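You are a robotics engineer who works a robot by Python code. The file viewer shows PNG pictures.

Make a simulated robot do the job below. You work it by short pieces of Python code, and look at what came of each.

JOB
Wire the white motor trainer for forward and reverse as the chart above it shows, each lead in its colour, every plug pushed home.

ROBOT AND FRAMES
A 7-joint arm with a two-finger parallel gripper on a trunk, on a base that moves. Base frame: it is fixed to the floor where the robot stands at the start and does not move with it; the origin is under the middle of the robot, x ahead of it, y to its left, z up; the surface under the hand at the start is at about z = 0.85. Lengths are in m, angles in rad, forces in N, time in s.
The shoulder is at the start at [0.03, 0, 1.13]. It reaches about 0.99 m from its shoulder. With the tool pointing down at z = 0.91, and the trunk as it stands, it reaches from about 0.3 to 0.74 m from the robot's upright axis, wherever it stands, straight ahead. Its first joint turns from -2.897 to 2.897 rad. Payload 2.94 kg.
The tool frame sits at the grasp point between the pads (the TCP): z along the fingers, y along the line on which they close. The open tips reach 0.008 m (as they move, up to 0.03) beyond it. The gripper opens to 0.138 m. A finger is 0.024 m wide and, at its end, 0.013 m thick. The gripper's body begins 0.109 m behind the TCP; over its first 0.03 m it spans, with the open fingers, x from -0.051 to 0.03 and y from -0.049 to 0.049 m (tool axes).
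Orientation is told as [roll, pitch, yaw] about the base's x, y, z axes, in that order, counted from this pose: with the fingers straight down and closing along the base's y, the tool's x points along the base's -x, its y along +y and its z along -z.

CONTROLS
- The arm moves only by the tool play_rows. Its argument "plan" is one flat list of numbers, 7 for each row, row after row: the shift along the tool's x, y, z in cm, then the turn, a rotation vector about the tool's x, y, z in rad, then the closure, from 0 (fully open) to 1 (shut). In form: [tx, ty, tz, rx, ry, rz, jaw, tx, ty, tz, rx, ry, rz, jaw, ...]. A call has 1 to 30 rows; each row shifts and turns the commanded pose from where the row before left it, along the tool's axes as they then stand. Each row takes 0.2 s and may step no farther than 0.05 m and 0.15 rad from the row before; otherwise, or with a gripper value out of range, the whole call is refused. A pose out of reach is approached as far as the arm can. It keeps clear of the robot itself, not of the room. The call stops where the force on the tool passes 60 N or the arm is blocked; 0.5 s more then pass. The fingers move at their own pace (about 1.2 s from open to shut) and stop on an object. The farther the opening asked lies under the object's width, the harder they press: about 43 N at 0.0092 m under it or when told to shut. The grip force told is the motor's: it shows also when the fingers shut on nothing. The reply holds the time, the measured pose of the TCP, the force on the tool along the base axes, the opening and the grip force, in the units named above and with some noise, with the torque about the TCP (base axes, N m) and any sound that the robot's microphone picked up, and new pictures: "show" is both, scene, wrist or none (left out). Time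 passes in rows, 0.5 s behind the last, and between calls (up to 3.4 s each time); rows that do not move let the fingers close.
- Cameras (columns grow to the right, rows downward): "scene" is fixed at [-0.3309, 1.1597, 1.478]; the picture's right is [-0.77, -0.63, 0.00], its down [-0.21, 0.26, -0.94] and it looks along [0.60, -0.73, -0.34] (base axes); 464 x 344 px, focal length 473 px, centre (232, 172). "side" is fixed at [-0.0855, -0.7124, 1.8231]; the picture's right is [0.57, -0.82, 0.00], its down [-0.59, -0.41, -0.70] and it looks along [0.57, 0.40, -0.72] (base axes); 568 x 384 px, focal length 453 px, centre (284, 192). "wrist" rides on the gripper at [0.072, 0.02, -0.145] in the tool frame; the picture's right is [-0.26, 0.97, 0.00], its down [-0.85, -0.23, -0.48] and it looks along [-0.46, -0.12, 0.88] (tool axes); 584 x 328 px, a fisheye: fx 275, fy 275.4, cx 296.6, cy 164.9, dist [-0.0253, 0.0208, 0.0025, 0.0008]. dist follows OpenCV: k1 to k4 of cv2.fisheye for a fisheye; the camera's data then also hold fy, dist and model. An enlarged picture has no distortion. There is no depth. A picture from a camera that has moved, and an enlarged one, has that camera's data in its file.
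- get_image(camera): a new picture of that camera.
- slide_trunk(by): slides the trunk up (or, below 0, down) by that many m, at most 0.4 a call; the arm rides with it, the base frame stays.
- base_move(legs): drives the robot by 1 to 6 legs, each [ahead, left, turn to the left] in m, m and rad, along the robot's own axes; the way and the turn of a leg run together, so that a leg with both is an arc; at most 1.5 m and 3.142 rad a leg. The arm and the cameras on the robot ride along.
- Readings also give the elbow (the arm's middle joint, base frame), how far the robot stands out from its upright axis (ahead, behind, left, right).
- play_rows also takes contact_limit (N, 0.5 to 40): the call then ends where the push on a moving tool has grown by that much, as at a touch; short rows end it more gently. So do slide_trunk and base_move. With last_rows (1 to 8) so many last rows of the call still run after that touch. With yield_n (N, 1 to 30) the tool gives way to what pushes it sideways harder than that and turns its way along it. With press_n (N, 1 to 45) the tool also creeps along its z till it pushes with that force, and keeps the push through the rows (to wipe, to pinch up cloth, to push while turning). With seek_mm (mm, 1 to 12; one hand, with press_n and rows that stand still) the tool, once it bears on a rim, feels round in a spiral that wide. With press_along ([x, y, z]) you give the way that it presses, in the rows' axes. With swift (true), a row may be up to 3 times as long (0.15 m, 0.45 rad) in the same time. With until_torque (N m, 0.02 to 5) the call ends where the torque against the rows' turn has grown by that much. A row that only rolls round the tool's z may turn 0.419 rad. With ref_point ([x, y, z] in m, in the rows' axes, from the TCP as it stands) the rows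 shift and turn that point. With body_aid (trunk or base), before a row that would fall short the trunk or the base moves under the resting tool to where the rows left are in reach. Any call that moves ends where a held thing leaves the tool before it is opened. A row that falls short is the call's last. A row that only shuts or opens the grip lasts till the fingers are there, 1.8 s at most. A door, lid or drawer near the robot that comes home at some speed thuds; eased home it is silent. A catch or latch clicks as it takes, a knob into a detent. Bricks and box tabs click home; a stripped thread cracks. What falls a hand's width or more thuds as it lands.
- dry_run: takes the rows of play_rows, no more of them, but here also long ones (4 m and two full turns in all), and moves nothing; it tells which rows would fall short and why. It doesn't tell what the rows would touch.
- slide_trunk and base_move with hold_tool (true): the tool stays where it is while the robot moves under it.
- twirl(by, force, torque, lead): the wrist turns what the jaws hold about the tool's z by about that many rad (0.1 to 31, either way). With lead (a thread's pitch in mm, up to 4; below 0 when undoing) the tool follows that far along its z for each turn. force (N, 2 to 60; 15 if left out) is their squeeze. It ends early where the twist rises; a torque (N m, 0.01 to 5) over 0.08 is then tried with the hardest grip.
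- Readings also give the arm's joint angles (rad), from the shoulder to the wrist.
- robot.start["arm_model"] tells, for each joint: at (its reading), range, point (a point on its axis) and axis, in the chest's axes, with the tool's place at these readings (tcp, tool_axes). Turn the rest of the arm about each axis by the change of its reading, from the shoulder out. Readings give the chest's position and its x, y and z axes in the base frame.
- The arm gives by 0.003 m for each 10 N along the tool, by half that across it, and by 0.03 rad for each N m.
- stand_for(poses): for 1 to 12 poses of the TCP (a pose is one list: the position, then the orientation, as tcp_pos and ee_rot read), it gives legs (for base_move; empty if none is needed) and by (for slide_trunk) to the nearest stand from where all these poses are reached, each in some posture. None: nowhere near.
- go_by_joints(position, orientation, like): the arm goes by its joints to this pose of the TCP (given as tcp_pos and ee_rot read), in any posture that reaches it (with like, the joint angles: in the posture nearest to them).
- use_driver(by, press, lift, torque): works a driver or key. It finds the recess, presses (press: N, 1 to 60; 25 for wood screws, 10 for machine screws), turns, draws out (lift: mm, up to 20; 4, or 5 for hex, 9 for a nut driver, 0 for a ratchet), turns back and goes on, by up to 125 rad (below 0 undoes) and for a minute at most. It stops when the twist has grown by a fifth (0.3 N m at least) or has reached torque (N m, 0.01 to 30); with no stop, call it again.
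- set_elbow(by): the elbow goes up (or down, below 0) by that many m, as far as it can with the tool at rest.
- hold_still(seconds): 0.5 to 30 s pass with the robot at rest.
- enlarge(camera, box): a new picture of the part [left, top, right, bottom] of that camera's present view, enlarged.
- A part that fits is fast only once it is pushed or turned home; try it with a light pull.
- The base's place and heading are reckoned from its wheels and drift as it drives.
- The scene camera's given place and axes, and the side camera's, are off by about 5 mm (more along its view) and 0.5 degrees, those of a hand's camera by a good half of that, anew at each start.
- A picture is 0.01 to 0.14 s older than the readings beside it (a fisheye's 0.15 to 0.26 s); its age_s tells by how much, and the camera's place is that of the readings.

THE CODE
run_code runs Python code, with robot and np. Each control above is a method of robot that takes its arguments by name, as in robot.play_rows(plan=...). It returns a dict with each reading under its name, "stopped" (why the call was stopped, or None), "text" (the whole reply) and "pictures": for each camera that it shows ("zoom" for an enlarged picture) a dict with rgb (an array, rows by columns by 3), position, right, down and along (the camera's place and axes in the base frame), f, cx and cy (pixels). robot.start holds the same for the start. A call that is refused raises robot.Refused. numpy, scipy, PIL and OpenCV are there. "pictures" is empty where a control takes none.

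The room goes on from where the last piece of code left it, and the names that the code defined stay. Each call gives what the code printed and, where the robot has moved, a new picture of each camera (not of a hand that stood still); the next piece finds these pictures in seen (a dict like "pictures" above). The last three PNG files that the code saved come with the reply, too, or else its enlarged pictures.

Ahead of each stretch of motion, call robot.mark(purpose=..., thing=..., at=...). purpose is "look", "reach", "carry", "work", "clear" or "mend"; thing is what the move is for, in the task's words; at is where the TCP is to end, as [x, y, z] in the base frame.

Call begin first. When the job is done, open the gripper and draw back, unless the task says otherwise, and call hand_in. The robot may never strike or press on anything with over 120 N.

Request:
begin()

```text
The code runs in /workdir/runs/start0.
clock: 0.0
tcp_pos: [0.4244, 0.0861, 1.1322]
ee_rot: [0.0, -0.003, 0.0]
ft_force: [0.1, -0.6, -0.5]
moment: [0.03, -0.02, -0.03]
grip_width: 0.1385
grasp_force: 0.0
joint angles: [-0.415, 0.077, -0.208, 1.827, 0.016, 1.239, 0.202]
elbow: [0.0888, 0.0207, 1.4852]
trunk travel left (down, up): [-0.35, 0.104]
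robot x, y, heading: [-0.0009, 0.0018, 0.005]
stands out: [0.475, 0.283, 0.283, 0.283]
chest position: [0.0001, -0.0004, 1.1297]
chest axes: [[1.0, 0.0, 0.0], [0.0, 1.0, 0.0], [0.0, 0.0, 1.0]]
at 0 s; pictures: scene, wrist, side
```

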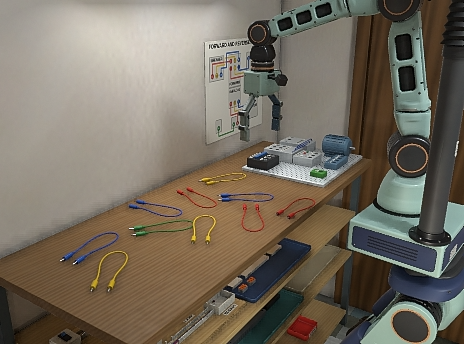

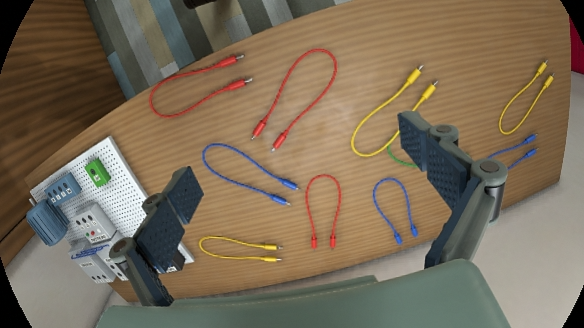

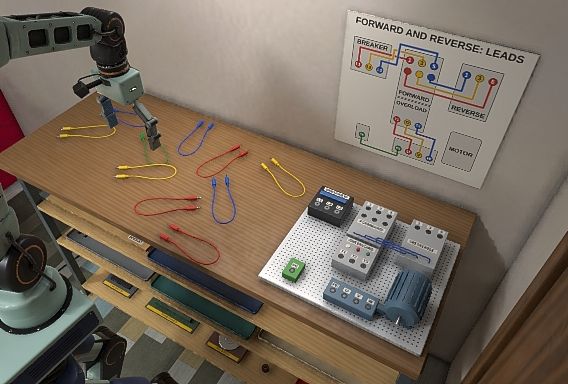

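```python
from PIL import Image
import cv2, json
def save(p,name): Image.fromarray(p['rgb']).save(name)
print(robot.start.keys())
print(robot.start['arm_model'])
for k,v in robot.start['pictures'].items(): print(k,{a:b for a,b in v.items() if a!='rgb'})
r=robot.enlarge(camera='side',box=[330,5,545,190]); save(r['pictures']['zoom'],'chart.png'); print(r['text'], r['pictures']['zoom']['rgb'].shape)
r=robot.enlarge(camera='side',box=[255,175,465,360]); save(r['pictures']['zoom'],'trainer.png');print({a:b for a,b in r['pictures']['zoom'].items() if a!='rgb'})
```

```text
dict_keys(['stopped', 'text', 'clock', 'tcp_pos', 'ee_rot', 'ft_force', 'moment', 'grip_width', 'grasp_force', 'joint angles', 'elbow', 'trunk travel left (down, up)', 'robot x, y, heading', 'stands out', 'chest position', 'chest axes', 'pictures', 'arm_model'])
{'at': [-0.41591, 0.07645, -0.20787, 1.82771, 0.01623, 1.23849, 0.20316], 'range': [[-2.86234, 2.86234], [-1.46608, 2.05949], [-2.56563, 2.56563], [0.03491, 2.56563], [-2.86234, 2.86234], [-2.00713, 2.00713], [-3.00197, 3.00197]], 'point': [[0.03, 0.0, -0.14], [0.03, 0.0, 0.0], [0.0376, 0.0033, 0.1077], [0.0885, 0.0181, 0.3564], [0.203, 0.0423, 0.3523], [0.4234, 0.0877, 0.2748], [0.4235, 0.0877, 0.2048]], 'axis': [[0.0, 0.0, -1.0], [-0.404, 0.9147, 0.0], [0.0698, 0.0308, 0.9971], [-0.2071, 0.9782, -0.0157], [0.926, 0.1909, -0.3256], [-0.202, 0.9794, -0.0005], [0.0007, -0.0003, -1.0]], 'slides': [False, False, False, False, False, False, False], 'tcp': [0.4236, 0.0876, 0.0028], 'tool_axes': [[-1.0, -0.0003, -0.0007], [-0.0003, 1.0, -0.0003], [0.0007, -0.0003, -1.0]]}
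scene {'position': array([-0.3309,  1.1597,  1.478 ]), 'right': array([-0.7728, -0.6347,  0.    ]), 'down': array([-0.2135,  0.2599, -0.9417]), 'along': array([ 0.5977, -0.7277, -0.3364]), 'f': 472.6, 'cx': 232.0, 'cy': 172.0, 'age_s': 0.025}
wrist {'position': array([0.3508, 0.1091, 1.2764]), 'right': array([ 2.630e-01,  9.648e-01, -8.000e-04]), 'down': array([ 0.848 , -0.2308,  0.4771]), 'along': array([ 0.46  , -0.1261, -0.8788]), 'f': 275.0, 'cx': 296.6, 'cy': 164.9, 'fy': 275.4, 'dist': array([-0.0253,  0.0208,  0.0025,  0.0008]), 'model': 'fisheye', 'age_s': 0.157}
side {'position': array([-0.0855, -0.7124,  1.8231]), 'right': array([ 0.57  , -0.8217,  0.    ]), 'down': array([-0.5887, -0.4084, -0.6976]), 'along': array([ 0.5731,  0.3976, -0.7165]), 'f': 453.3, 'cx': 284.0, 'cy': 192.0, 'age_s': 0.035}
2.08 times; it has an f, cx and cy of its own (384, 568, 3)
{'position': array([-0.0855, -0.7124,  1.8231]), 'right': array([ 0.57  , -0.8217,  0.    ]), 'down': array([-0.5887, -0.4084, -0.6976]), 'along': array([ 0.5731,  0.3976, -0.7165]), 'f': 940.9, 'cx': 126.2, 'cy': 35.3, 'age_s': 0.035}
at 0 s; pictures: chart.png, trainer.png
```

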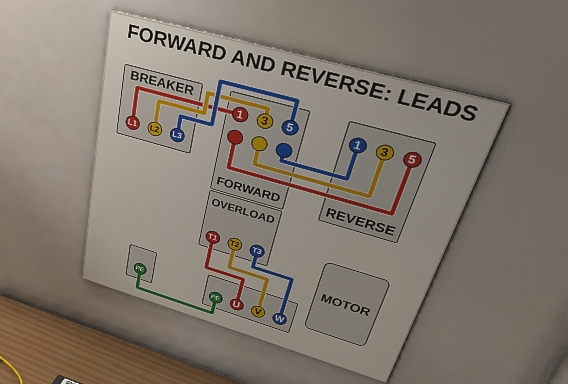

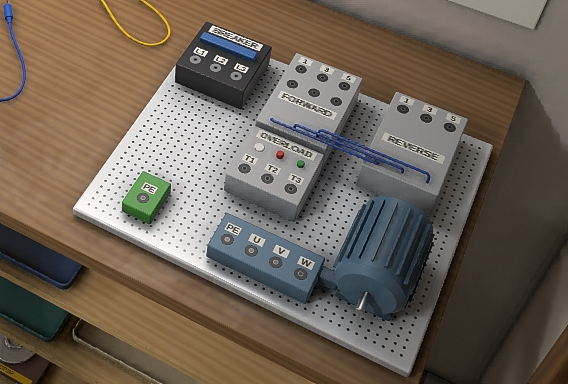

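```python
r=robot.enlarge(camera='side',box=[345,25,450,95]); save(r['pictures']['zoom'],'a.png')
r=robot.enlarge(camera='side',box=[300,178,400,245]); save(r['pictures']['zoom'],'b.png'); zb=r['pictures']['zoom']
r=robot.enlarge(camera='side',box=[348,100,448,168]); save(r['pictures']['zoom'],'c.png')
```

```text
at 0 s; pictures: a.png, b.png, c.png
```

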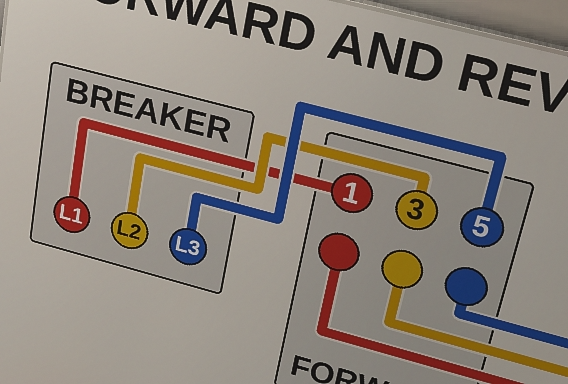

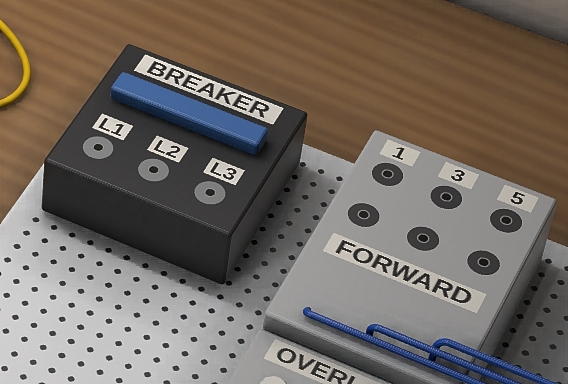

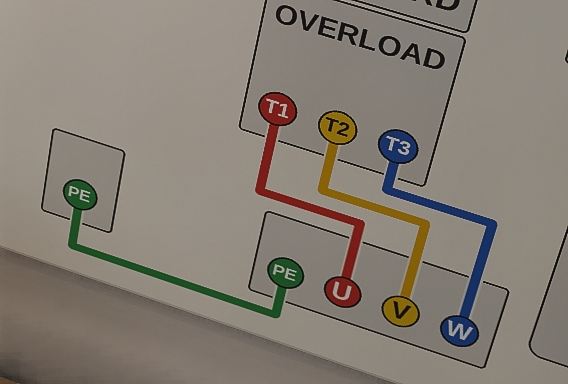

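```python
r=robot.enlarge(camera='side',box=[120,140,320,275]); save(r['pictures']['zoom'],'a.png')
r=robot.enlarge(camera='side',box=[40,80,240,215]); save(r['pictures']['zoom'],'b.png')
r=robot.enlarge(camera='scene',box=[40,160,260,310]); save(r['pictures']['zoom'],'c.png')
```

```text
at 0 s; pictures: a.png, b.png, c.png
```

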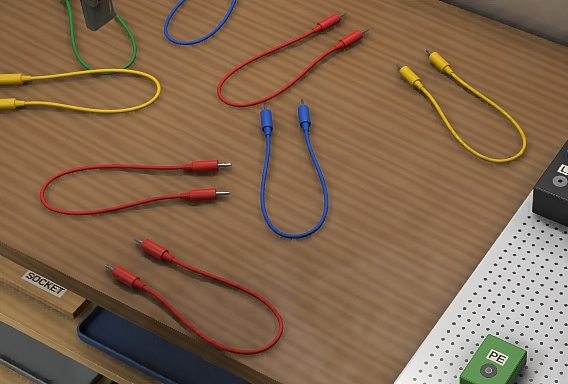

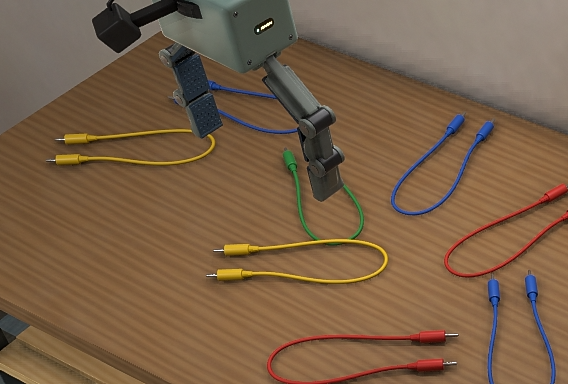

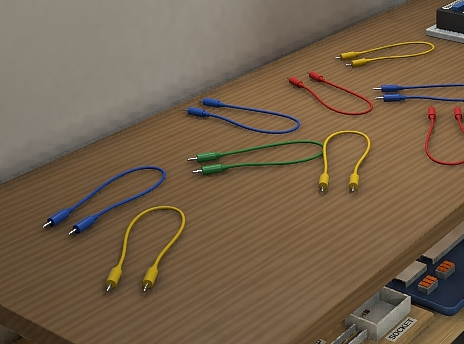

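```python
Z={}
def zoom(cam,box,name=None):
    r=robot.enlarge(camera=cam,box=[float(b) for b in box]); p=r['pictures']['zoom']
    if name: save(p,name+'.png'); Z[name]=p
    return p
def ray(p,u,v):
    if p.get('model')=='fisheye':
        K=np.array([[p['f'],0,p['cx']],[0,p['fy'],p['cy']],[0,0,1]])
        x,y=cv2.fisheye.undistortPoints(np.array([[[u,v]]],float),K,np.array(p['dist'],float))[0,0]
    else:
        x=(u-p['cx'])/p['f']; y=(v-p['cy'])/p['f']
    d=p['right']*x+p['down']*y+p['along']
    return np.array(p['position']),d/np.linalg.norm(d)
def onz(p,u,v,z):
    o,d=ray(p,u,v); return o+d*(z-o[2])/d[2]
def proj(p,X):
    X=np.atleast_2d(X)-p['position']
    c=np.c_[X@p['right'],X@p['down'],X@p['along']]
    if p.get('model')=='fisheye':
        r=np.hypot(c[:,0],c[:,1]); th=np.arctan2(r,c[:,2]); k=p['dist']
        td=th*(1+k[0]*th**2+k[1]*th**4+k[2]*th**6+k[3]*th**8)
        return np.c_[p['f']*td*c[:,0]/r+p['cx'],p['fy']*td*c[:,1]/r+p['cy']]
    return np.c_[p['f']*c[:,0]/c[:,2]+p['cx'],p['f']*c[:,1]/c[:,2]+p['cy']]
def tri(rays):
    A=np.zeros((3,3));b=np.zeros(3)
    for o,d in rays:
        M=np.eye(3)-np.outer(d,d);A+=M;b+=M@o
    X=np.linalg.solve(A,b)
    return X,[float(np.linalg.norm(np.cross(X-o,d))) for o,d in rays]
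np.set_printoptions(precision=4,suppress=True,linewidth=150)
zoom('scene',[240,125,320,185],'s1');zoom('scene',[285,128,365,188],'s2');zoom('wrist',[20,130,200,290],'w1')
print({a:b for a,b in Z['w1'].items() if a!='rgb'})
```

```text
{'position': array([0.3508, 0.1091, 1.2764]), 'right': array([ 0.263 ,  0.9648, -0.0008]), 'down': array([ 0.848 , -0.2308,  0.4771]), 'along': array([ 0.46  , -0.1261, -0.8788]), 'f': 414.5, 'cx': 737.1, 'cy': 167.0, 'age_s': 0.157}
at 0 s; pictures: s1.png, s2.png, w1.png
```

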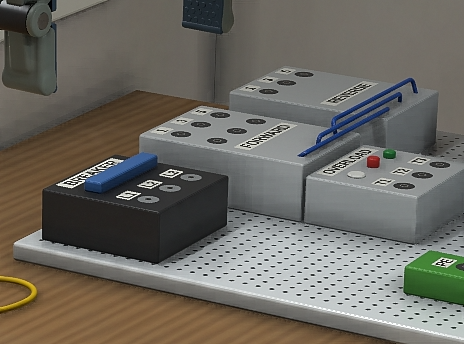

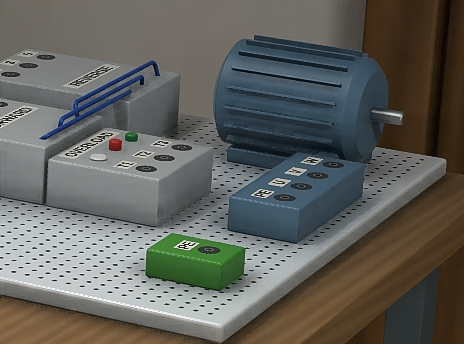

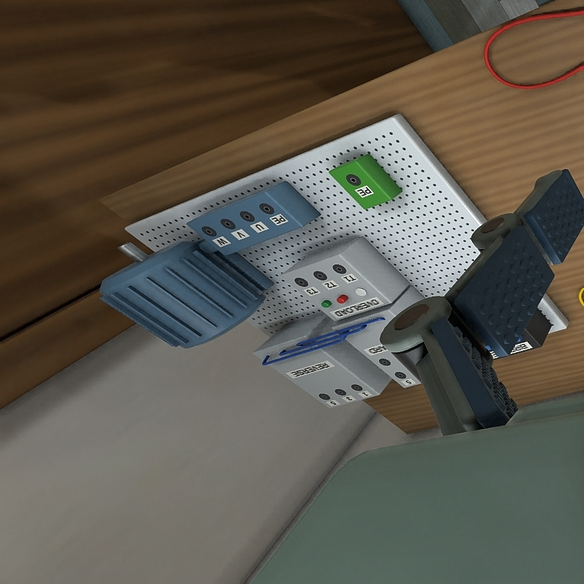

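```python
zoom('side',[305,180,400,244],'d1');zoom('side',[360,200,455,264],'d2');zoom('side',[280,245,385,316],'d3')
```

```text
at 0 s; pictures: d1.png, d2.png, d3.png
```

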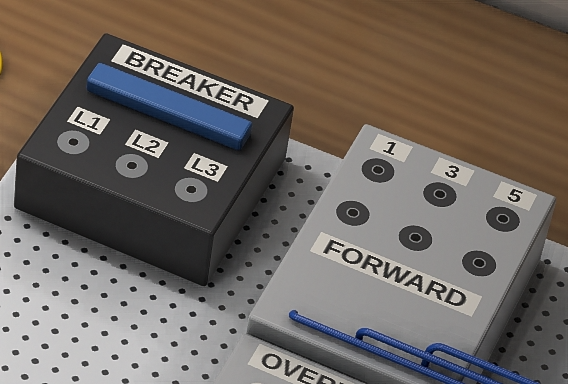

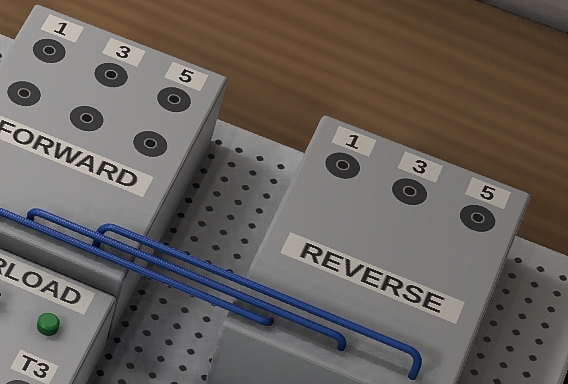

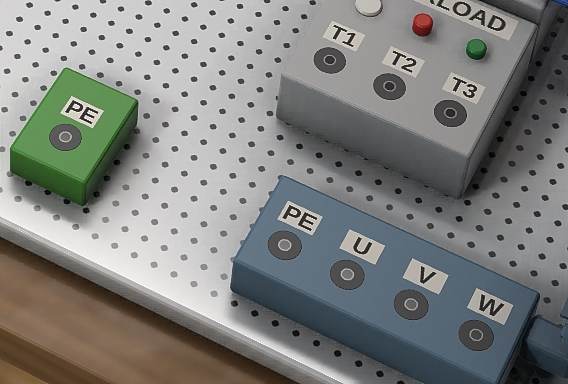

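```python
obs={
'L1':[('d1',73,142),('s1',148,199)],
'L2':[('d1',132,165.5),('s1',170,188)],
'L3':[('d1',191,189),('s1',191,177)],
'F1':[('d1',377.5,170),('s1',180,133.5)],
'F3':[('d1',440,194),('s1',200.5,124.5)],
'F5':[('d1',502.5,218.5),('s1',219.5,115),('w1',401,375)],
'G1':[('d1',352.5,212.5),('s1',217,140.5)],
'G3':[('d1',415,237),('s1',237,130.5)],
'G5':[('d1',479,263),('s1',256,121),('w1',385,362)],
'R1':[('d2',342.5,165),('s1',268.5,91),('w1',356.5,388)],
'R3':[('d2',409,191),('s1',286.5,82.5),('w1',340,393)],
'R5':[('d2',477.5,217.5),('s1',304,74),('w1',324.5,397)],
'T1':[('d3',329.5,60),('s2',146,169),('w1',340.5,269)],
'T2':[('d3',389,86),('s2',164.5,158),('w1',320,275.5)],
'T3':[('d3',450.5,113),('s2',182,147.5),('w1',301.5,282)],
'PE':[('d3',65.5,136.5),('s2',209,250),('w1',353.5,179.5)],
'PM':[('d3',284.5,245),('s2',284,197),('w1',267.5,208.5)],
'U':[('d3',347,274.5),('s2',300.5,186),('w1',247.5,216)],
'V':[('d3',411,304),('s2',317,175),('w1',227.5,223.5)],
'W':[('d3',476,334.5),('s2',333,164),('w1',208.5,231)],
}
S0={}
for k,o in obs.items():
    X,e=tri([ray(Z[n],u,v) for n,u,v in o[:2]]); S0[k]=X
    s=''
    if len(o)>2:
        X2,e2=tri([ray(Z[n],u,v) for n,u,v in (o[0],o[2])]); s=f'{X2} {np.round(e2,4)}'
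    print(k,X,np.round(e,4),s)
zoom('wrist',[200,20,350,170],'w2');zoom('wrist',[240,160,360,280],'w3');zoom('side',[150,185,230,239],'d4')
```

```text
L1 [ 0.6854 -0.2935  0.8916] [0.0081 0.0081] 
L2 [ 0.6885 -0.324   0.8914] [0.008 0.008] 
L3 [ 0.6915 -0.354   0.8914] [0.0081 0.0081] 
F1 [ 0.7474 -0.4208  0.8966] [0.0086 0.0086] 
F3 [ 0.7505 -0.4513  0.8961] [0.0083 0.0083] 
F5 [ 0.7537 -0.4814  0.8959] [0.0085 0.0085] [ 0.7393 -0.486   0.9036] [0.0027 0.0027]
G1 [ 0.7169 -0.4238  0.8967] [0.0083 0.0083] 
G3 [ 0.7198 -0.454   0.8968] [0.0083 0.0083] 
G5 [ 0.7229 -0.4845  0.8964] [0.0085 0.0085] [ 0.7092 -0.489   0.9038] [0.0027 0.0027]
R1 [ 0.7613 -0.5603  0.8958] [0.0088 0.0088] [ 0.7461 -0.5641  0.9045] [0.0031 0.0031]
R3 [ 0.7643 -0.5905  0.8955] [0.0087 0.0087] [ 0.7489 -0.5939  0.9049] [0.0034 0.0034]
R5 [ 0.7675 -0.621   0.8953] [0.0088 0.0088] [ 0.752  -0.624   0.9043] [0.0031 0.0031]
T1 [ 0.5677 -0.4379  0.8892] [0.0084 0.0084] [ 0.5567 -0.4427  0.8953] [0.0026 0.0026]
T2 [ 0.5705 -0.4681  0.8893] [0.0084 0.0084] [ 0.5587 -0.4728  0.8963] [0.0024 0.0024]
T3 [ 0.5737 -0.4986  0.889 ] [0.0086 0.0086] [ 0.5618 -0.503   0.8959] [0.0025 0.0025]
PE [ 0.4698 -0.3548  0.8744] [0.0083 0.0083] [ 0.4598 -0.3603  0.88  ] [0.0022 0.0022]
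PM [ 0.4752 -0.4691  0.8801] [0.0091 0.0091] [ 0.4646 -0.4737  0.8855] [0.0025 0.0025]
U [ 0.4783 -0.4993  0.8797] [0.0092 0.0092] [ 0.4671 -0.5037  0.8857] [0.0024 0.0024]
V [ 0.4813 -0.5296  0.8797] [0.0091 0.0091] [ 0.4696 -0.5338  0.8863] [0.0022 0.0022]
W [ 0.4842 -0.5598  0.8797] [0.0092 0.0092] [ 0.4724 -0.5637  0.8865] [0.0023 0.0023]
at 0 s; pictures: w2.png, w3.png, d4.png
```

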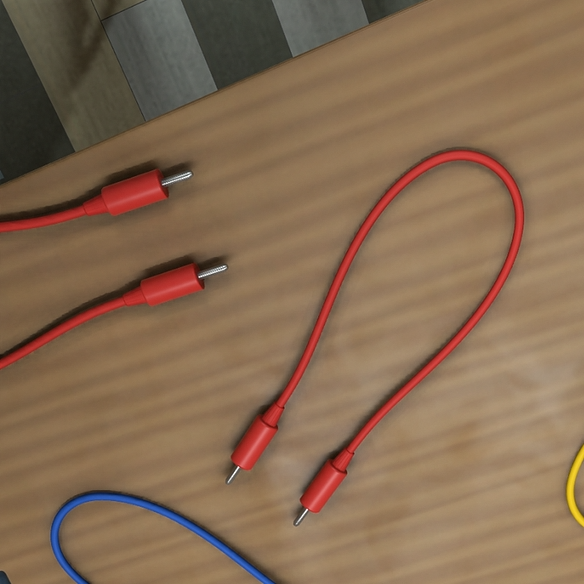

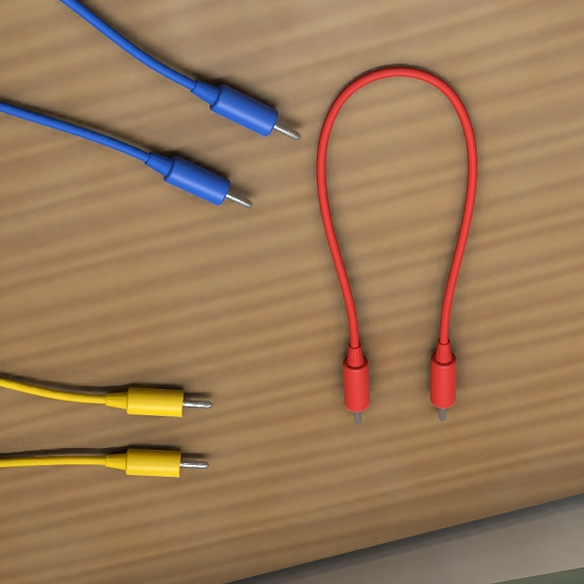

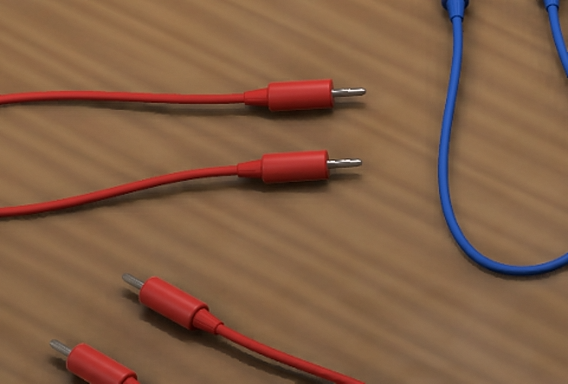

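```python
zt=0.8575
p=Z['d4']
for n,pts in {'a':[(245,97),(268,96),(333,94),(366,92)],'b':[(238,170),(262,168),(327,165),(362,162)]}.items():
    P=np.array([onz(p,u,v,zt) for u,v in pts]); print(P, np.linalg.norm(np.diff(P,axis=0),axis=1))
d=np.linalg.norm(P[1]-p['position']); print('dia',30/p['f']*d*np.cos(np.arccos((P[1]-p['position'])@p['along']/d))**1.5, p['f'],d)
p=Z['w2']
for pts in [[(279,406),(268,421),(239,464),(229,483)],[(351,451),(338,466),(308,507),(296,525)]]:
    P=np.array([onz(p,u,v,zt) for u,v in pts]); print(P, np.linalg.norm(np.diff(P,axis=0),axis=1))
cab=[(279,406),(300,370),(320,325),(345,262),(375,212),(410,175),(440,158),(465,154),(490,163),(510,185),(519,215),(513,252),(490,300),(460,338),(420,378),(380,417),(351,451)]
P=np.array([onz(p,u,v,0.853) for u,v in cab]);print('len',np.linalg.norm(np.diff(P,axis=0),axis=1).sum())
def ortho(ps,x0,x1,y0,y1,z,res):
    xs=np.arange(x1,x0,-res);ys=np.arange(y1,y0,-res)
    XX,YY=np.meshgrid(xs,ys,indexing='ij');P=np.c_[XX.ravel(),YY.ravel(),np.full(XX.size,z)]
    out=np.zeros(XX.shape+(3,),np.uint8)
    for p in ps:
        uv=proj(p,P).reshape(XX.shape+(2,)).astype(np.float32)-0.5
        im=cv2.remap(p['rgb'],uv[...,0],uv[...,1],cv2.INTER_LINEAR)
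        h,w=p['rgb'].shape[:2]
        m=(uv[...,0]>=0)&(uv[...,0]<w-1)&(uv[...,1]>=0)&(uv[...,1]<h-1)&(((P-p['position'])@p['along']).reshape(XX.shape)>0)
        out[m]=im[m]
    return out
def grid(im,x0,x1,y0,y1,res,st=0.1):
    im=im.copy()
    for x in np.arange(np.ceil(x0/st)*st,x1,st):
        r=int(round((x1-x)/res)); cv2.line(im,(0,r),(12,r),(255,255,255),1); cv2.putText(im,f'{x:.2f}',(14,r+4),0,0.4,(255,255,255),1)
        for y in np.arange(np.ceil(y0/st)*st,y1,st):
            c=int(round((y1-y)/res)); cv2.drawMarker(im,(c,r),(255,255,255),0,5,1)
    for y in np.arange(np.ceil(y0/st)*st,y1,st):
        c=int(round((y1-y)/res)); cv2.putText(im,f'{y:.2f}',(c-15,12),0,0.4,(255,255,255),1)
    return im
tiles=[zoom('side',[x,y,x+190,y+128]) for x in (0,180,360) for y in (60,160,255)]
B=(0.3,0.95,-0.75,0.85)
Image.fromarray(grid(ortho(tiles,*B,0.855,0.00125),*B,0.00125)).save('a.png')
tiles=[zoom('scene',[x,y,x+155,y+115]) for x in (0,140,280) for y in (120,225)]
Image.fromarray(grid(ortho(tiles,*B,0.855,0.00125),*B,0.00125)).save('b.png')
Image.fromarray(grid(ortho([robot.start['pictures']['wrist']],*B,0.855,0.00125),*B,0.00125)).save('c.png')
```

```text
[[0.4984 0.0476 0.8575]
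 [0.5042 0.0402 0.8575]
 [0.5203 0.0189 0.8575]
 [0.529  0.0085 0.8575]] [0.0094 0.0267 0.0135]
[[ 0.4669  0.0217  0.8575]
 [ 0.4733  0.0145  0.8575]
 [ 0.4895 -0.006   0.8575]
 [ 0.4988 -0.0165  0.8575]] [0.0096 0.0261 0.0141]
dia 0.011988639432690464 3218.4 1.3315395399733971
[[ 0.4744  0.0256  0.8575]
 [ 0.4801  0.0182  0.8575]
 [ 0.4972 -0.0025  0.8575]
 [ 0.5055 -0.0106  0.8575]] [0.0093 0.0269 0.0116]
[[0.5051 0.0522 0.8575]
 [0.511  0.0439 0.8575]
 [0.5282 0.0231 0.8575]
 [0.5361 0.0143 0.8575]] [0.0102 0.0269 0.0119]
len 0.3168135826796842
at 0 s; pictures: a.png, b.png, c.png
```

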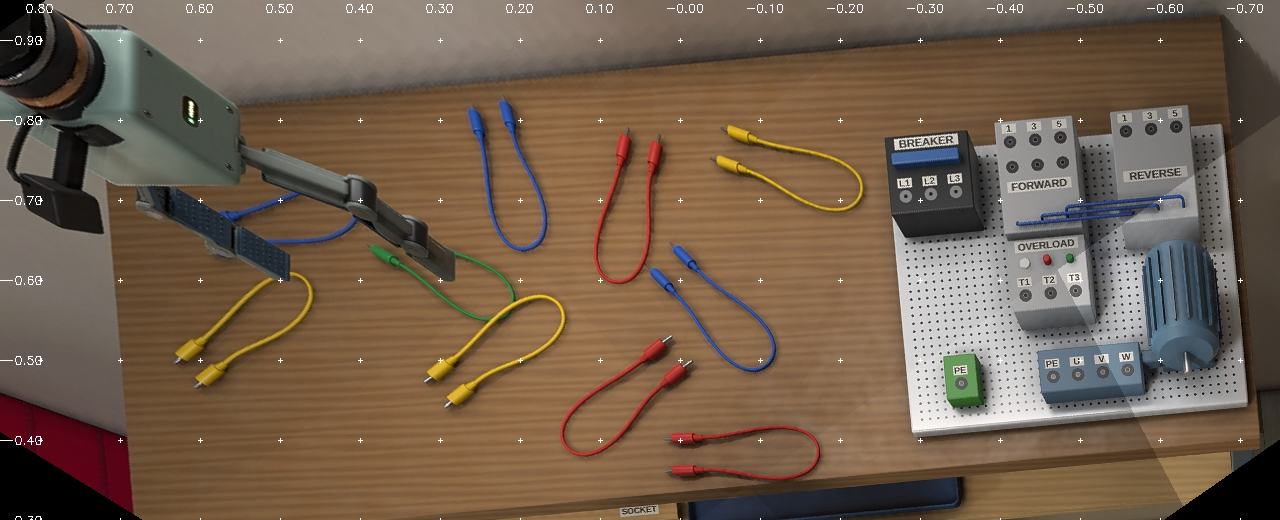

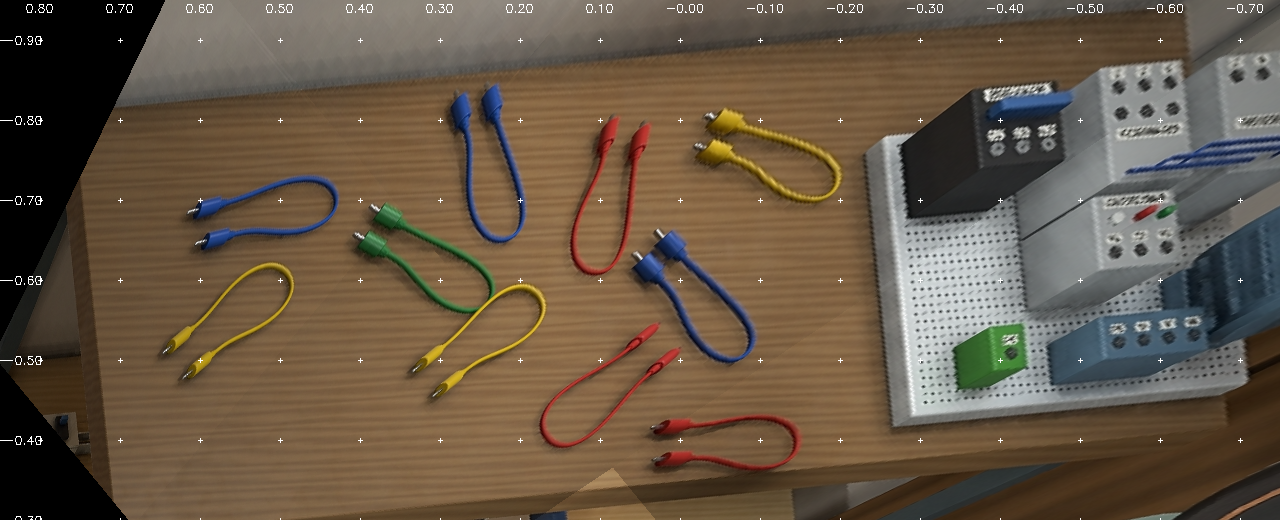

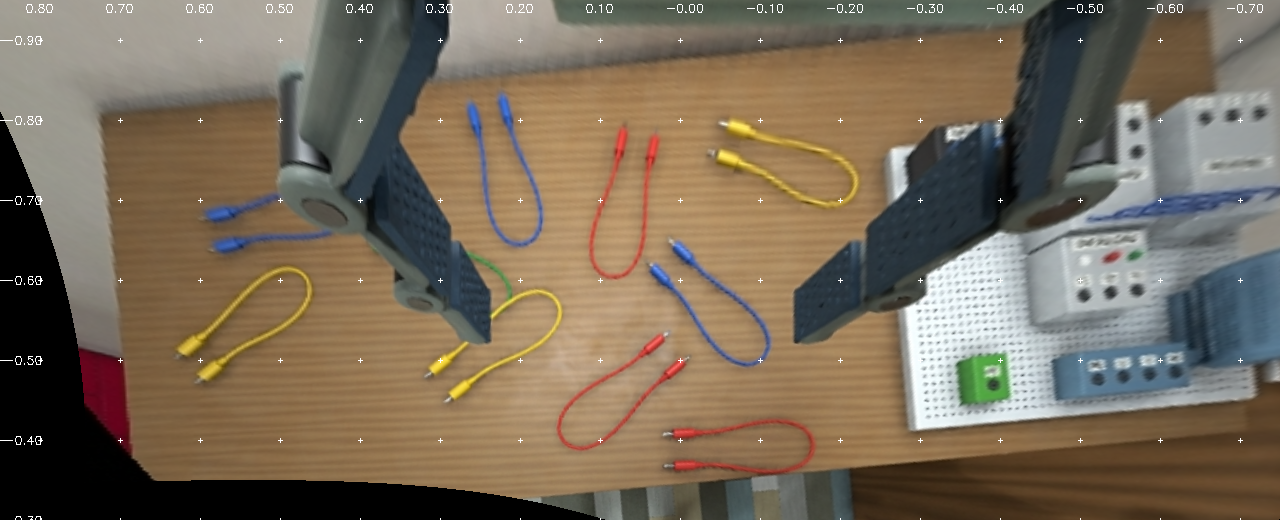

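```python
from scipy.spatial.transform import Rotation as Rot, Slerp
from scipy.optimize import least_squares
R0=np.diag([-1.,1,-1])
def rpy2R(e): return Rot.from_euler('xyz',e).as_matrix()@R0
def R2rpy(R): return Rot.from_matrix(R@R0).as_euler('xyz')
for i in range(4):
    r=robot.get_image(camera='wrist'); p=r['pictures']['wrist']
    print(r.keys() if i==0 else '', r.get('tcp_pos'),r.get('ee_rot'),p['position'],p['right'],p['along'],p['age_s'])
print(r['text'])
AM=robot.start['arm_model']
q0=np.array(AM['at']);PT=np.array(AM['point']);AX=np.array(AM['axis']);AX/=np.linalg.norm(AX,axis=1)[:,None];RNG=np.array(AM['range'])
TC=np.array(AM['tcp']);TA=np.array(AM['tool_axes']).T
def rod(a,t):
    K=np.array([[0,-a[2],a[1]],[a[2],0,-a[0]],[-a[1],a[0],0]]);return np.eye(3)+np.sin(t)*K+(1-np.cos(t))*K@K
def fk(q,base=(0,0,0,1.13),full=False):
    R=rod((0,0,1),base[2]);t=np.array([base[0],base[1],base[3]]);pts=[];axs=[]
    for i in range(7):
        pts.append(R@PT[i]+t);axs.append(R@AX[i])
        Ri=rod(AX[i],q[i]-q0[i]);t=t+R@(PT[i]-Ri@PT[i]);R=R@Ri
    if full: return R@TC+t,R@TA,np.array(pts),np.array(axs)
    return R@TC+t,R@TA
def ik(P,R,q,base,it=60,mid=0.0):
    q=np.array(q,float)
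    for k in range(it):
        p,Rr,pts,axs=fk(q,base,True)
        e=np.r_[P-p,0.3*Rot.from_matrix(R@Rr.T).as_rotvec()]
        if np.linalg.norm(e)<1e-4 and (mid==0 or k>20): break
        J=np.r_[np.cross(axs,p-pts).T,0.3*axs.T]
        Ji=J.T@np.linalg.inv(J@J.T+1e-4*np.eye(6));dq=Ji@e
        if mid and k<it-10:
            x=(q-RNG.mean(1))/(RNG[:,1]-RNG[:,0])*2
            dq+=(np.eye(7)-Ji@J)@(-mid*x**3)
        dq*=min(1,0.3/np.abs(dq).max())
        q=np.clip(q+dq,RNG[:,0],RNG[:,1])
    return q,np.linalg.norm(e)
print(fk(q0)); print(fk(np.zeros(7),full=True))
zoom('scene',[225,15,315,150],'a');zoom('side',[60,30,200,165],'b');zoom('side',[330,170,568,384],'c')
```

```text
dict_keys(['stopped', 'text', 'taken', 'pictures']) None None [0.3508 0.1091 1.2764] [ 0.263   0.9648 -0.0008] [ 0.46   -0.1261 -0.8788] 0.157
 None None [0.3508 0.1091 1.2764] [ 0.263   0.9648 -0.0008] [ 0.46   -0.1261 -0.8788] 0.157
 None None [0.3508 0.1091 1.2764] [ 0.263   0.9648 -0.0008] [ 0.46   -0.1261 -0.8788] 0.157
 None None [0.3508 0.1091 1.2764] [ 0.263   0.9648 -0.0008] [ 0.46   -0.1261 -0.8788] 0.157
taken
(array([0.4236, 0.0876, 1.1328]), array([[-1.    , -0.0003,  0.0007],
       [-0.0003,  1.    , -0.0003],
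       [-0.0007, -0.0003, -1.    ]]))
(array([ 0.0299, -0.0001,  2.112 ]), array([[ 1.    ,  0.0002, -0.    ],
       [-0.0002,  1.    ,  0.    ],
       [ 0.    , -0.    ,  1.    ]]), array([[ 0.03  ,  0.    ,  0.99  ],
       [ 0.03  ,  0.    ,  1.13  ],
       [ 0.03  , -0.0001,  1.238 ],
       [ 0.0642, -0.    ,  1.49  ],
       [ 0.0299, -0.    ,  1.602 ],
       [ 0.0299, -0.    ,  1.84  ],
       [ 0.0299, -0.    ,  1.91  ]]), array([[ 0.    ,  0.    , -1.    ],
       [ 0.    ,  1.    ,  0.    ],
       [-0.0001, -0.    ,  1.    ],
       [-0.    ,  1.    ,  0.    ],
       [-0.    ,  0.    ,  1.    ],
       [ 0.0001,  1.    ,  0.    ],
       [-0.    ,  0.    ,  1.    ]]))
at 0 s; pictures: a.png, b.png, c.png
```

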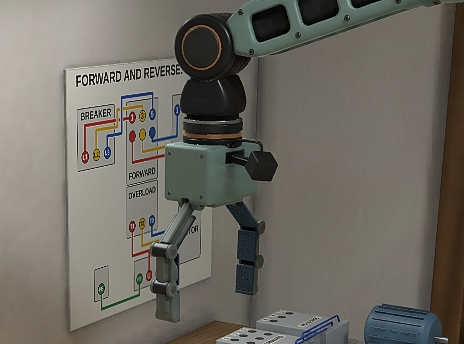

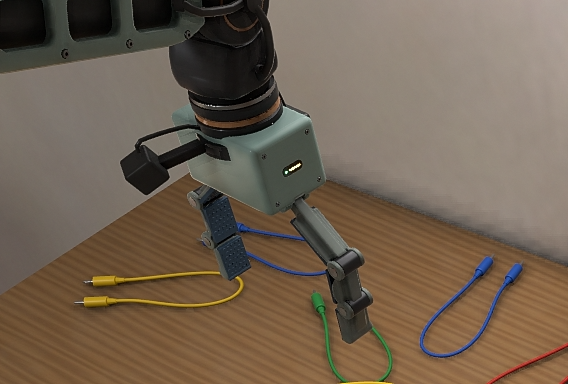

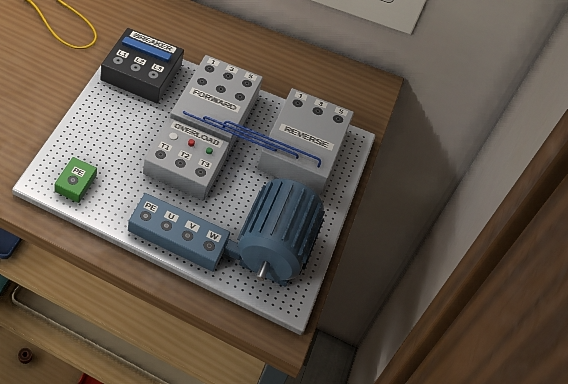

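```python
UP=np.array([0,0,1.])
def unit(v): v=np.array(v,float); return v/np.linalg.norm(v)
def az(d): d=np.radians(d); return np.array([np.cos(d),np.sin(d),0.])
def ori(p,h,al):
    al=np.radians(al);p=unit(p);h=unit(h-(h@p)*p)
    z=np.cos(al)*p-np.sin(al)*h;x=np.sin(al)*p+np.cos(al)*h
    return np.c_[x,np.cross(z,x),z]
cur=robot.start; LOG=[]
def upd(r):
    global cur
    cur=r; LOG.append({k:v for k,v in r.items() if k!='pictures'}); return r
def pose(): return np.array(cur['tcp_pos']),rpy2R(cur['ee_rot'])
def basep(): 
    c=cur['chest position'];a=np.array(cur['chest axes']);return (c[0],c[1],cur['robot x, y, heading'][2],c[2])
def brief(r=None):
    r=r or cur
    print('t',r['clock'],'tcp',np.array(r['tcp_pos']),'rot',np.array(r['ee_rot']),'F',r['ft_force'],'w',r['grip_width'],'gf',r['grasp_force'],'\n q',r['joint angles'],'stop',r['stopped'])
def path(wps,start=None,vs=0.04,vr=0.13,blend=0.12,ease=True):
    """wps: list of (P,R); dense polyline, corners rounded, resampled with eased speed"""
    P0,Rr=start or pose(); Ps=[np.array(P0,float)];Rs=[Rr]
    for P,R in wps: Ps.append(np.array(P,float));Rs.append(R)
    L=[max(np.linalg.norm(Ps[i+1]-Ps[i])/vs,Rot.from_matrix(Rs[i].T@Rs[i+1]).magnitude()/vr,1e-6) for i in range(len(wps))]
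    s=np.r_[0,np.cumsum(L)];N=600;u=np.linspace(0,s[-1],N)
    D=np.array([np.interp(u,s,np.array(Ps)[:,k]) for k in range(3)]).T
    Q=Slerp(s,Rot.from_matrix(np.array(Rs)))(u).as_quat()
    for i in range(1,N):
        if Q[i]@Q[i-1]<0: Q[i]*=-1
    w=int(min(blend*N,1.5/s[-1]*N)) if len(wps)>1 else 0
    D2=D.copy();Q2=Q.copy()
    for i in range(N):
        k=min(w,i,N-1-i);D2[i]=D[i-k:i+k+1].mean(0);Q2[i]=Q[i-k:i+k+1].mean(0)
    n=max(1,int(np.ceil(s[-1]+(1.0 if ease and s[-1]>1.2 else 0)-1e-9)))
    v=np.ones(n)
    if ease and n>2: v[0]=v[-1]=0.5
    f=np.cumsum(v)/v.sum()*(N-1)
    out=[]
    for x in f:
        i=min(int(x),N-2);a=x-i
        out.append((D2[i]*(1-a)+D2[i+1]*a,Rot.from_quat(Q2[i]*(1-a)+Q2[i+1]*a).as_matrix()))
    return out
def rows(poses,jaw,start=None):
    P,R=start or pose();out=[]
    js=np.broadcast_to(jaw,(len(poses),))
    for (P1,R1),j in zip(poses,js):
        out.append(np.r_[100*R.T@(P1-P),Rot.from_matrix(R.T@R1).as_rotvec(),j]);P,R=P1,R1
    return np.array(out)
def flat(rw): return [round(float(x),5) for x in np.array(rw).ravel()]
def play(rw,**kw):
    rw=np.array(rw)
    for i in range(0,len(rw),30):
        r=upd(robot.play_rows(plan=flat(rw[i:i+30]),**kw))
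        if r['stopped']: print('STOPPED',r['stopped']);break
    return r
def dry(rw):
    r=robot.dry_run(plan=flat(rw));print(r['text']);return r
def track(poses,q=None,base=None,mid=0.02):
    q=np.array(cur['joint angles']) if q is None else q;base=base or basep();Q=[];E=[]
    for P,R in poses:
        q,e=ik(P,R,q,base,it=30,mid=mid);Q.append(q);E.append(e)
    return np.array(Q),np.array(E)
BA=5.6
b=(0.03,-0.28,0.1,1.13)
st=fk(q0,b)
def tcp_for(G,R,g=(-0.006,0,0.02)): return G-R@np.array(g)
tests={'yA':((0.745,-0.06,0.857),ori(az(72),UP,45)),'yA2':((0.785,-0.07,0.857),ori(az(72),UP,45)),'2nd':((0.76,-0.2,0.857),ori(az(90),UP,45)),'2nd b':((0.56,-0.33,0.868),ori(az(150),UP,50)),
'blueA':((0.6,0.025,0.857),ori(az(35),UP,45)),'redA':((0.4,0,0.857),ori(az(90),UP,45)),'redB':((0.48,0,0.857),ori(az(-52),UP,45)),'redC':((0.76,0.03,0.857),ori(az(-8),UP,45)),'blueB':((0.8,0.215,0.857),ori(az(10),UP,45))}
for k in ['F3','R5','W','PE','L1','T1']: tests[k]=(S0[k]+[-0.012,-0.004,0.027],ori(-UP,az(180+BA),45))
for k,(G,R) in tests.items():
    ps=path([(tcp_for(np.array(G),R),R)],start=st);Q,E=track(ps,q0,b);print(k,len(ps),Q[-1].round(2),E.max().round(4),E[-1].round(4))
```

```text
yA 18 [ 0.04  1.08 -0.03  1.19  1.08  0.88  1.2 ] 0.0 0.0
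yA2 18 [ 0.06  1.21 -0.05  0.93  1.    0.98  1.33] 0.0 0.0
2nd 15 [ 0.27  1.56 -0.05  0.19  0.82  1.57  1.31] 0.0005 0.0005
2nd b 10 [ 0.23  1.21 -0.21  0.85  0.36  1.78  0.2 ] 0.0 0.0
blueA 22 [-0.63  0.74 -0.32  2.07  2.63  0.49  0.52] 0.0 0.0
redA 15 [-0.08  0.63  0.04  2.3   1.55  0.74  0.31] 0.0 0.0
redB 19 [-0.91  0.88 -0.04  1.66 -0.83  1.08 -0.68] 0.0 0.0
redC 24 [-0.56  1.03 -0.12  1.31 -1.15  0.45 -1.39] 0.0 0.0
blueB 25 [-0.8   1.7  -1.79  0.41  1.5   0.8   3.  ] 0.1798 0.1798
F3 13 [ 0.95  0.83  0.62  1.74  0.83  0.01 -1.49] 0.0 0.0
R5 16 [ 0.84  0.95  0.15  1.28  0.94  0.5  -1.54] 0.0 0.0
W 13 [ 0.55  0.62 -0.61  2.25  1.76  0.99 -2.56] 0.0 0.0
PE 9 [-1.4  -0.82 -1.96  2.57  0.27 -0.57 -1.21] 0.1129 0.1129
L1 10 [ 0.7   0.64  0.59  2.12  0.32 -0.32 -0.69] 0.0 0.0
T1 11 [ 0.34  0.49 -0.37  2.34  2.09  0.69 -2.59] 0.0 0.0
at 0 s; pictures: none, as the robot has not moved
```

```python
for b in [(0.03,-0.28,0.1,1.0),(0.03,-0.28,0.1,0.92),(0.02,-0.2,0.1,0.98)]:
    print(b); st=fk(q0,b)
    for k,(G,R) in tests.items():
        if k in('blueB',):continue
        ps=path([(tcp_for(np.array(G),R),R)],start=st);Q,E=track(ps,q0,b);print(k,len(ps),Q[-1].round(2),E.max().round(4),E[-1].round(4))
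r=robot.stand_for(poses=[list(map(float,np.r_[tcp_for(np.array(tests[k][0]),tests[k][1]),R2rpy(tests[k][1])])) for k in ['yA','2nd','F3','L1']]);print(r['text'])
```

```text
(0.03, -0.28, 0.1, 1.0)
yA 18 [ 0.    0.88 -0.11  1.19  1.    1.02  1.4 ] 0.0 0.0
yA2 18 [ 0.04  1.02 -0.1   0.92  0.94  1.11  1.5 ] 0.0 0.0
2nd 15 [ 0.27  1.38 -0.04  0.19  0.82  1.69  1.44] 0.0009 0.0009
2nd b 9 [ 0.23  1.05 -0.23  0.79  0.37  2.    0.24] 0.0 0.0
blueA 22 [-0.54  0.41 -0.21  2.06  2.12  0.2   0.96] 0.0 0.0
redA 15 [-0.26  0.26 -0.15  2.29  1.23  0.87  0.81] 0.0 0.0
redB 19 [-0.88  0.63 -0.01  1.65 -0.78  1.26 -0.86] 0.0 0.0
redC 24 [-0.47  0.82  0.03  1.31 -1.    0.62 -1.69] 0.0 0.0
F3 12 [ 0.5   0.5   0.    1.68  0.99  0.41 -1.32] 0.0 0.0
R5 16 [ 0.68  0.77 -0.11  1.21  0.93  0.74 -1.32] 0.0 0.0
W 12 [ 0.18  0.37 -1.04  2.2   1.42  1.01 -2.14] 0.0 0.0
PE 8 [-0.63 -0.43 -1.08  2.57 -0.04 -0.01 -0.5 ] 0.0627 0.0627
L1 8 [ 0.51  0.29  0.35  2.06  0.94  0.06 -1.13] 0.0 0.0
T1 9 [-0.01  0.16 -0.73  2.27  1.48  0.57 -1.93] 0.0 0.0
(0.03, -0.28, 0.1, 0.92)
yA 18 [-0.01  0.8  -0.14  1.1   0.94  1.13  1.54] 0.0 0.0
yA2 18 [ 0.03  0.95 -0.11  0.81  0.9   1.23  1.64] 0.0 0.0
2nd 15 [ 0.27  1.18 -0.06  0.38  0.83  1.7   1.44] 0.0132 0.0132
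2nd b 9 [0.35 1.03 0.11 0.58 0.17 2.01 0.41] 0.0744 0.0744
blueA 22 [-0.66  0.27 -0.34  1.99  1.06  0.22  2.03] 0.0 0.0
redA 15 [-0.32  0.09 -0.22  2.22  1.03  0.96  1.1 ] 0.0 0.0
redB 19 [-0.88  0.52 -0.01  1.58 -0.75  1.4  -0.99] 0.0 0.0
redC 24 [-0.43  0.73  0.1   1.23 -0.89  0.75 -1.88] 0.0 0.0
F3 12 [ 0.34  0.42 -0.21  1.58  0.85  0.59 -1.09] 0.0 0.0
R5 15 [ 0.62  0.72 -0.23  1.09  0.89  0.9  -1.17] 0.0 0.0
W 12 [-0.79 -0.32 -1.69  2.1   0.57  0.61 -1.4 ] 0.0 0.0
PE 8 [-0.34 -0.53 -0.71  2.52 -0.13  0.29 -0.32] 0.0 0.0
L1 8 [-0.02  0.15 -0.24  1.96  0.62  0.31 -0.73] 0.0 0.0
T1 9 [-0.3  -0.03 -0.97  2.16  0.95  0.54 -1.4 ] 0.0 0.0
(0.02, -0.2, 0.1, 0.98)
yA 18 [ 0.13  0.89 -0.11  1.1   0.96  1.16  1.38] 0.0 0.0
yA2 18 [ 0.16  1.05 -0.09  0.79  0.91  1.25  1.5 ] 0.0 0.0
2nd 15 [ 0.37  1.24 -0.1   0.43  0.83  1.69  1.28] 0.0284 0.0284
2nd b 9 [ 0.42  1.3  -0.03  0.21  0.2   2.01  0.26] 0.0814 0.0814
blueA 22 [-0.29  0.32 -0.14  2.11  1.76  0.28  1.16] 0.0 0.0
redA 15 [-0.14  0.22 -0.28  2.27  1.06  1.03  0.79] 0.0 0.0
redB 19 [-0.79  0.47 -0.03  1.87 -0.84  1.16 -0.88] 0.0 0.0
redC 24 [-0.34  0.71  0.04  1.45 -1.01  0.52 -1.75] 0.0 0.0
F3 14 [ 0.55  0.59 -0.11  1.47  0.95  0.61 -1.29] 0.0 0.0
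R5 17 [ 0.77  0.98 -0.17  0.77  0.87  0.98 -1.18] 0.0 0.0
W 14 [ 0.52  0.45 -0.79  1.93  1.32  1.09 -2.03] 0.0 0.0
PE 9 [-0.7  -0.48 -1.33  2.48  0.24  0.17 -0.98] 0.0 0.0
L1 10 [ 0.35  0.3  -0.03  1.96  1.11  0.31 -1.36] 0.0 0.0
T1 11 [ 0.26  0.27 -0.65  2.07  1.32  0.74 -1.84] 0.0 0.0
legs: [[0.075, -0.3, 0.0]]
by: 0.0
at 0 s; pictures: scene, wrist, side
```

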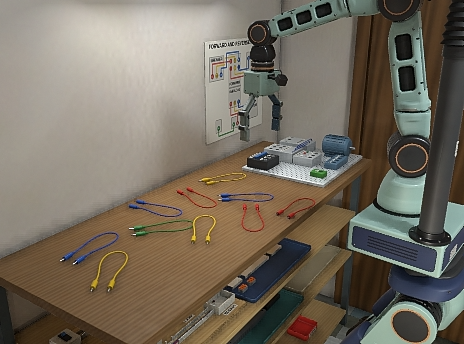

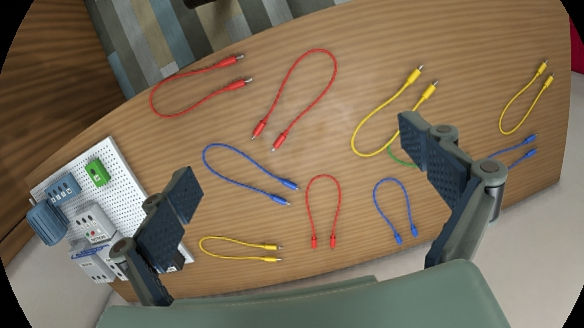

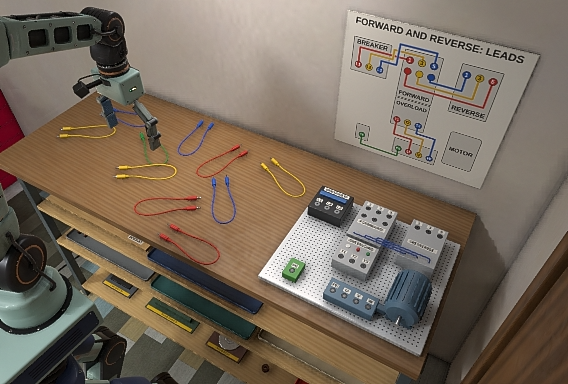

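```python
W0=[zoom('wrist',b) for b in ([20,130,130,240],[50,190,160,300])]
robot.mark(purpose='reach',thing='yellow lead',at=[0.46,-0.17,1.13])
r=upd(robot.base_move(legs=[[0.025,-0.30,0.1]]));print(r['text'])
p=robot.get_image(camera='wrist')['pictures']['wrist'];print({a:b for a,b in p.items() if a!='rgb'})
```

```text
clock: 3.3
tcp_pos: [0.4521, -0.1676, 1.1312]
ee_rot: [-0.001, -0.002, 0.119]
ft_force: [-0.4, -0.5, -0.3]
moment: [-0.03, -0.04, -0.02]
grip_width: 0.1385
grasp_force: 0.0
joint angles: [-0.415, 0.077, -0.208, 1.827, 0.017, 1.239, 0.202]
elbow: [0.1257, -0.2772, 1.4864]
trunk travel left (down, up): [-0.35, 0.104]
robot x, y, heading: [0.0411, -0.3065, 0.124]
stands out: [0.474, 0.283, 0.283, 0.283]
chest position: [0.0395, -0.3058, 1.129]
chest axes: [[0.9929, 0.1188, 0.0004], [-0.1188, 0.9929, 0.0], [-0.0004, 0.0, 1.0]]
{'position': array([ 0.376 , -0.1554,  1.2777]), 'right': array([0.1462, 0.9893, 0.0013]), 'down': array([ 0.8695, -0.1292,  0.4769]), 'along': array([ 0.4719, -0.0686, -0.879 ]), 'f': 275.0, 'cx': 296.6, 'cy': 164.9, 'fy': 275.4, 'dist': array([-0.0253,  0.0208,  0.0025,  0.0008]), 'model': 'fisheye', 'age_s': 0.164}
at 3 s; pictures: scene, wrist, side, 043_zoom.png, 044_zoom.png
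```

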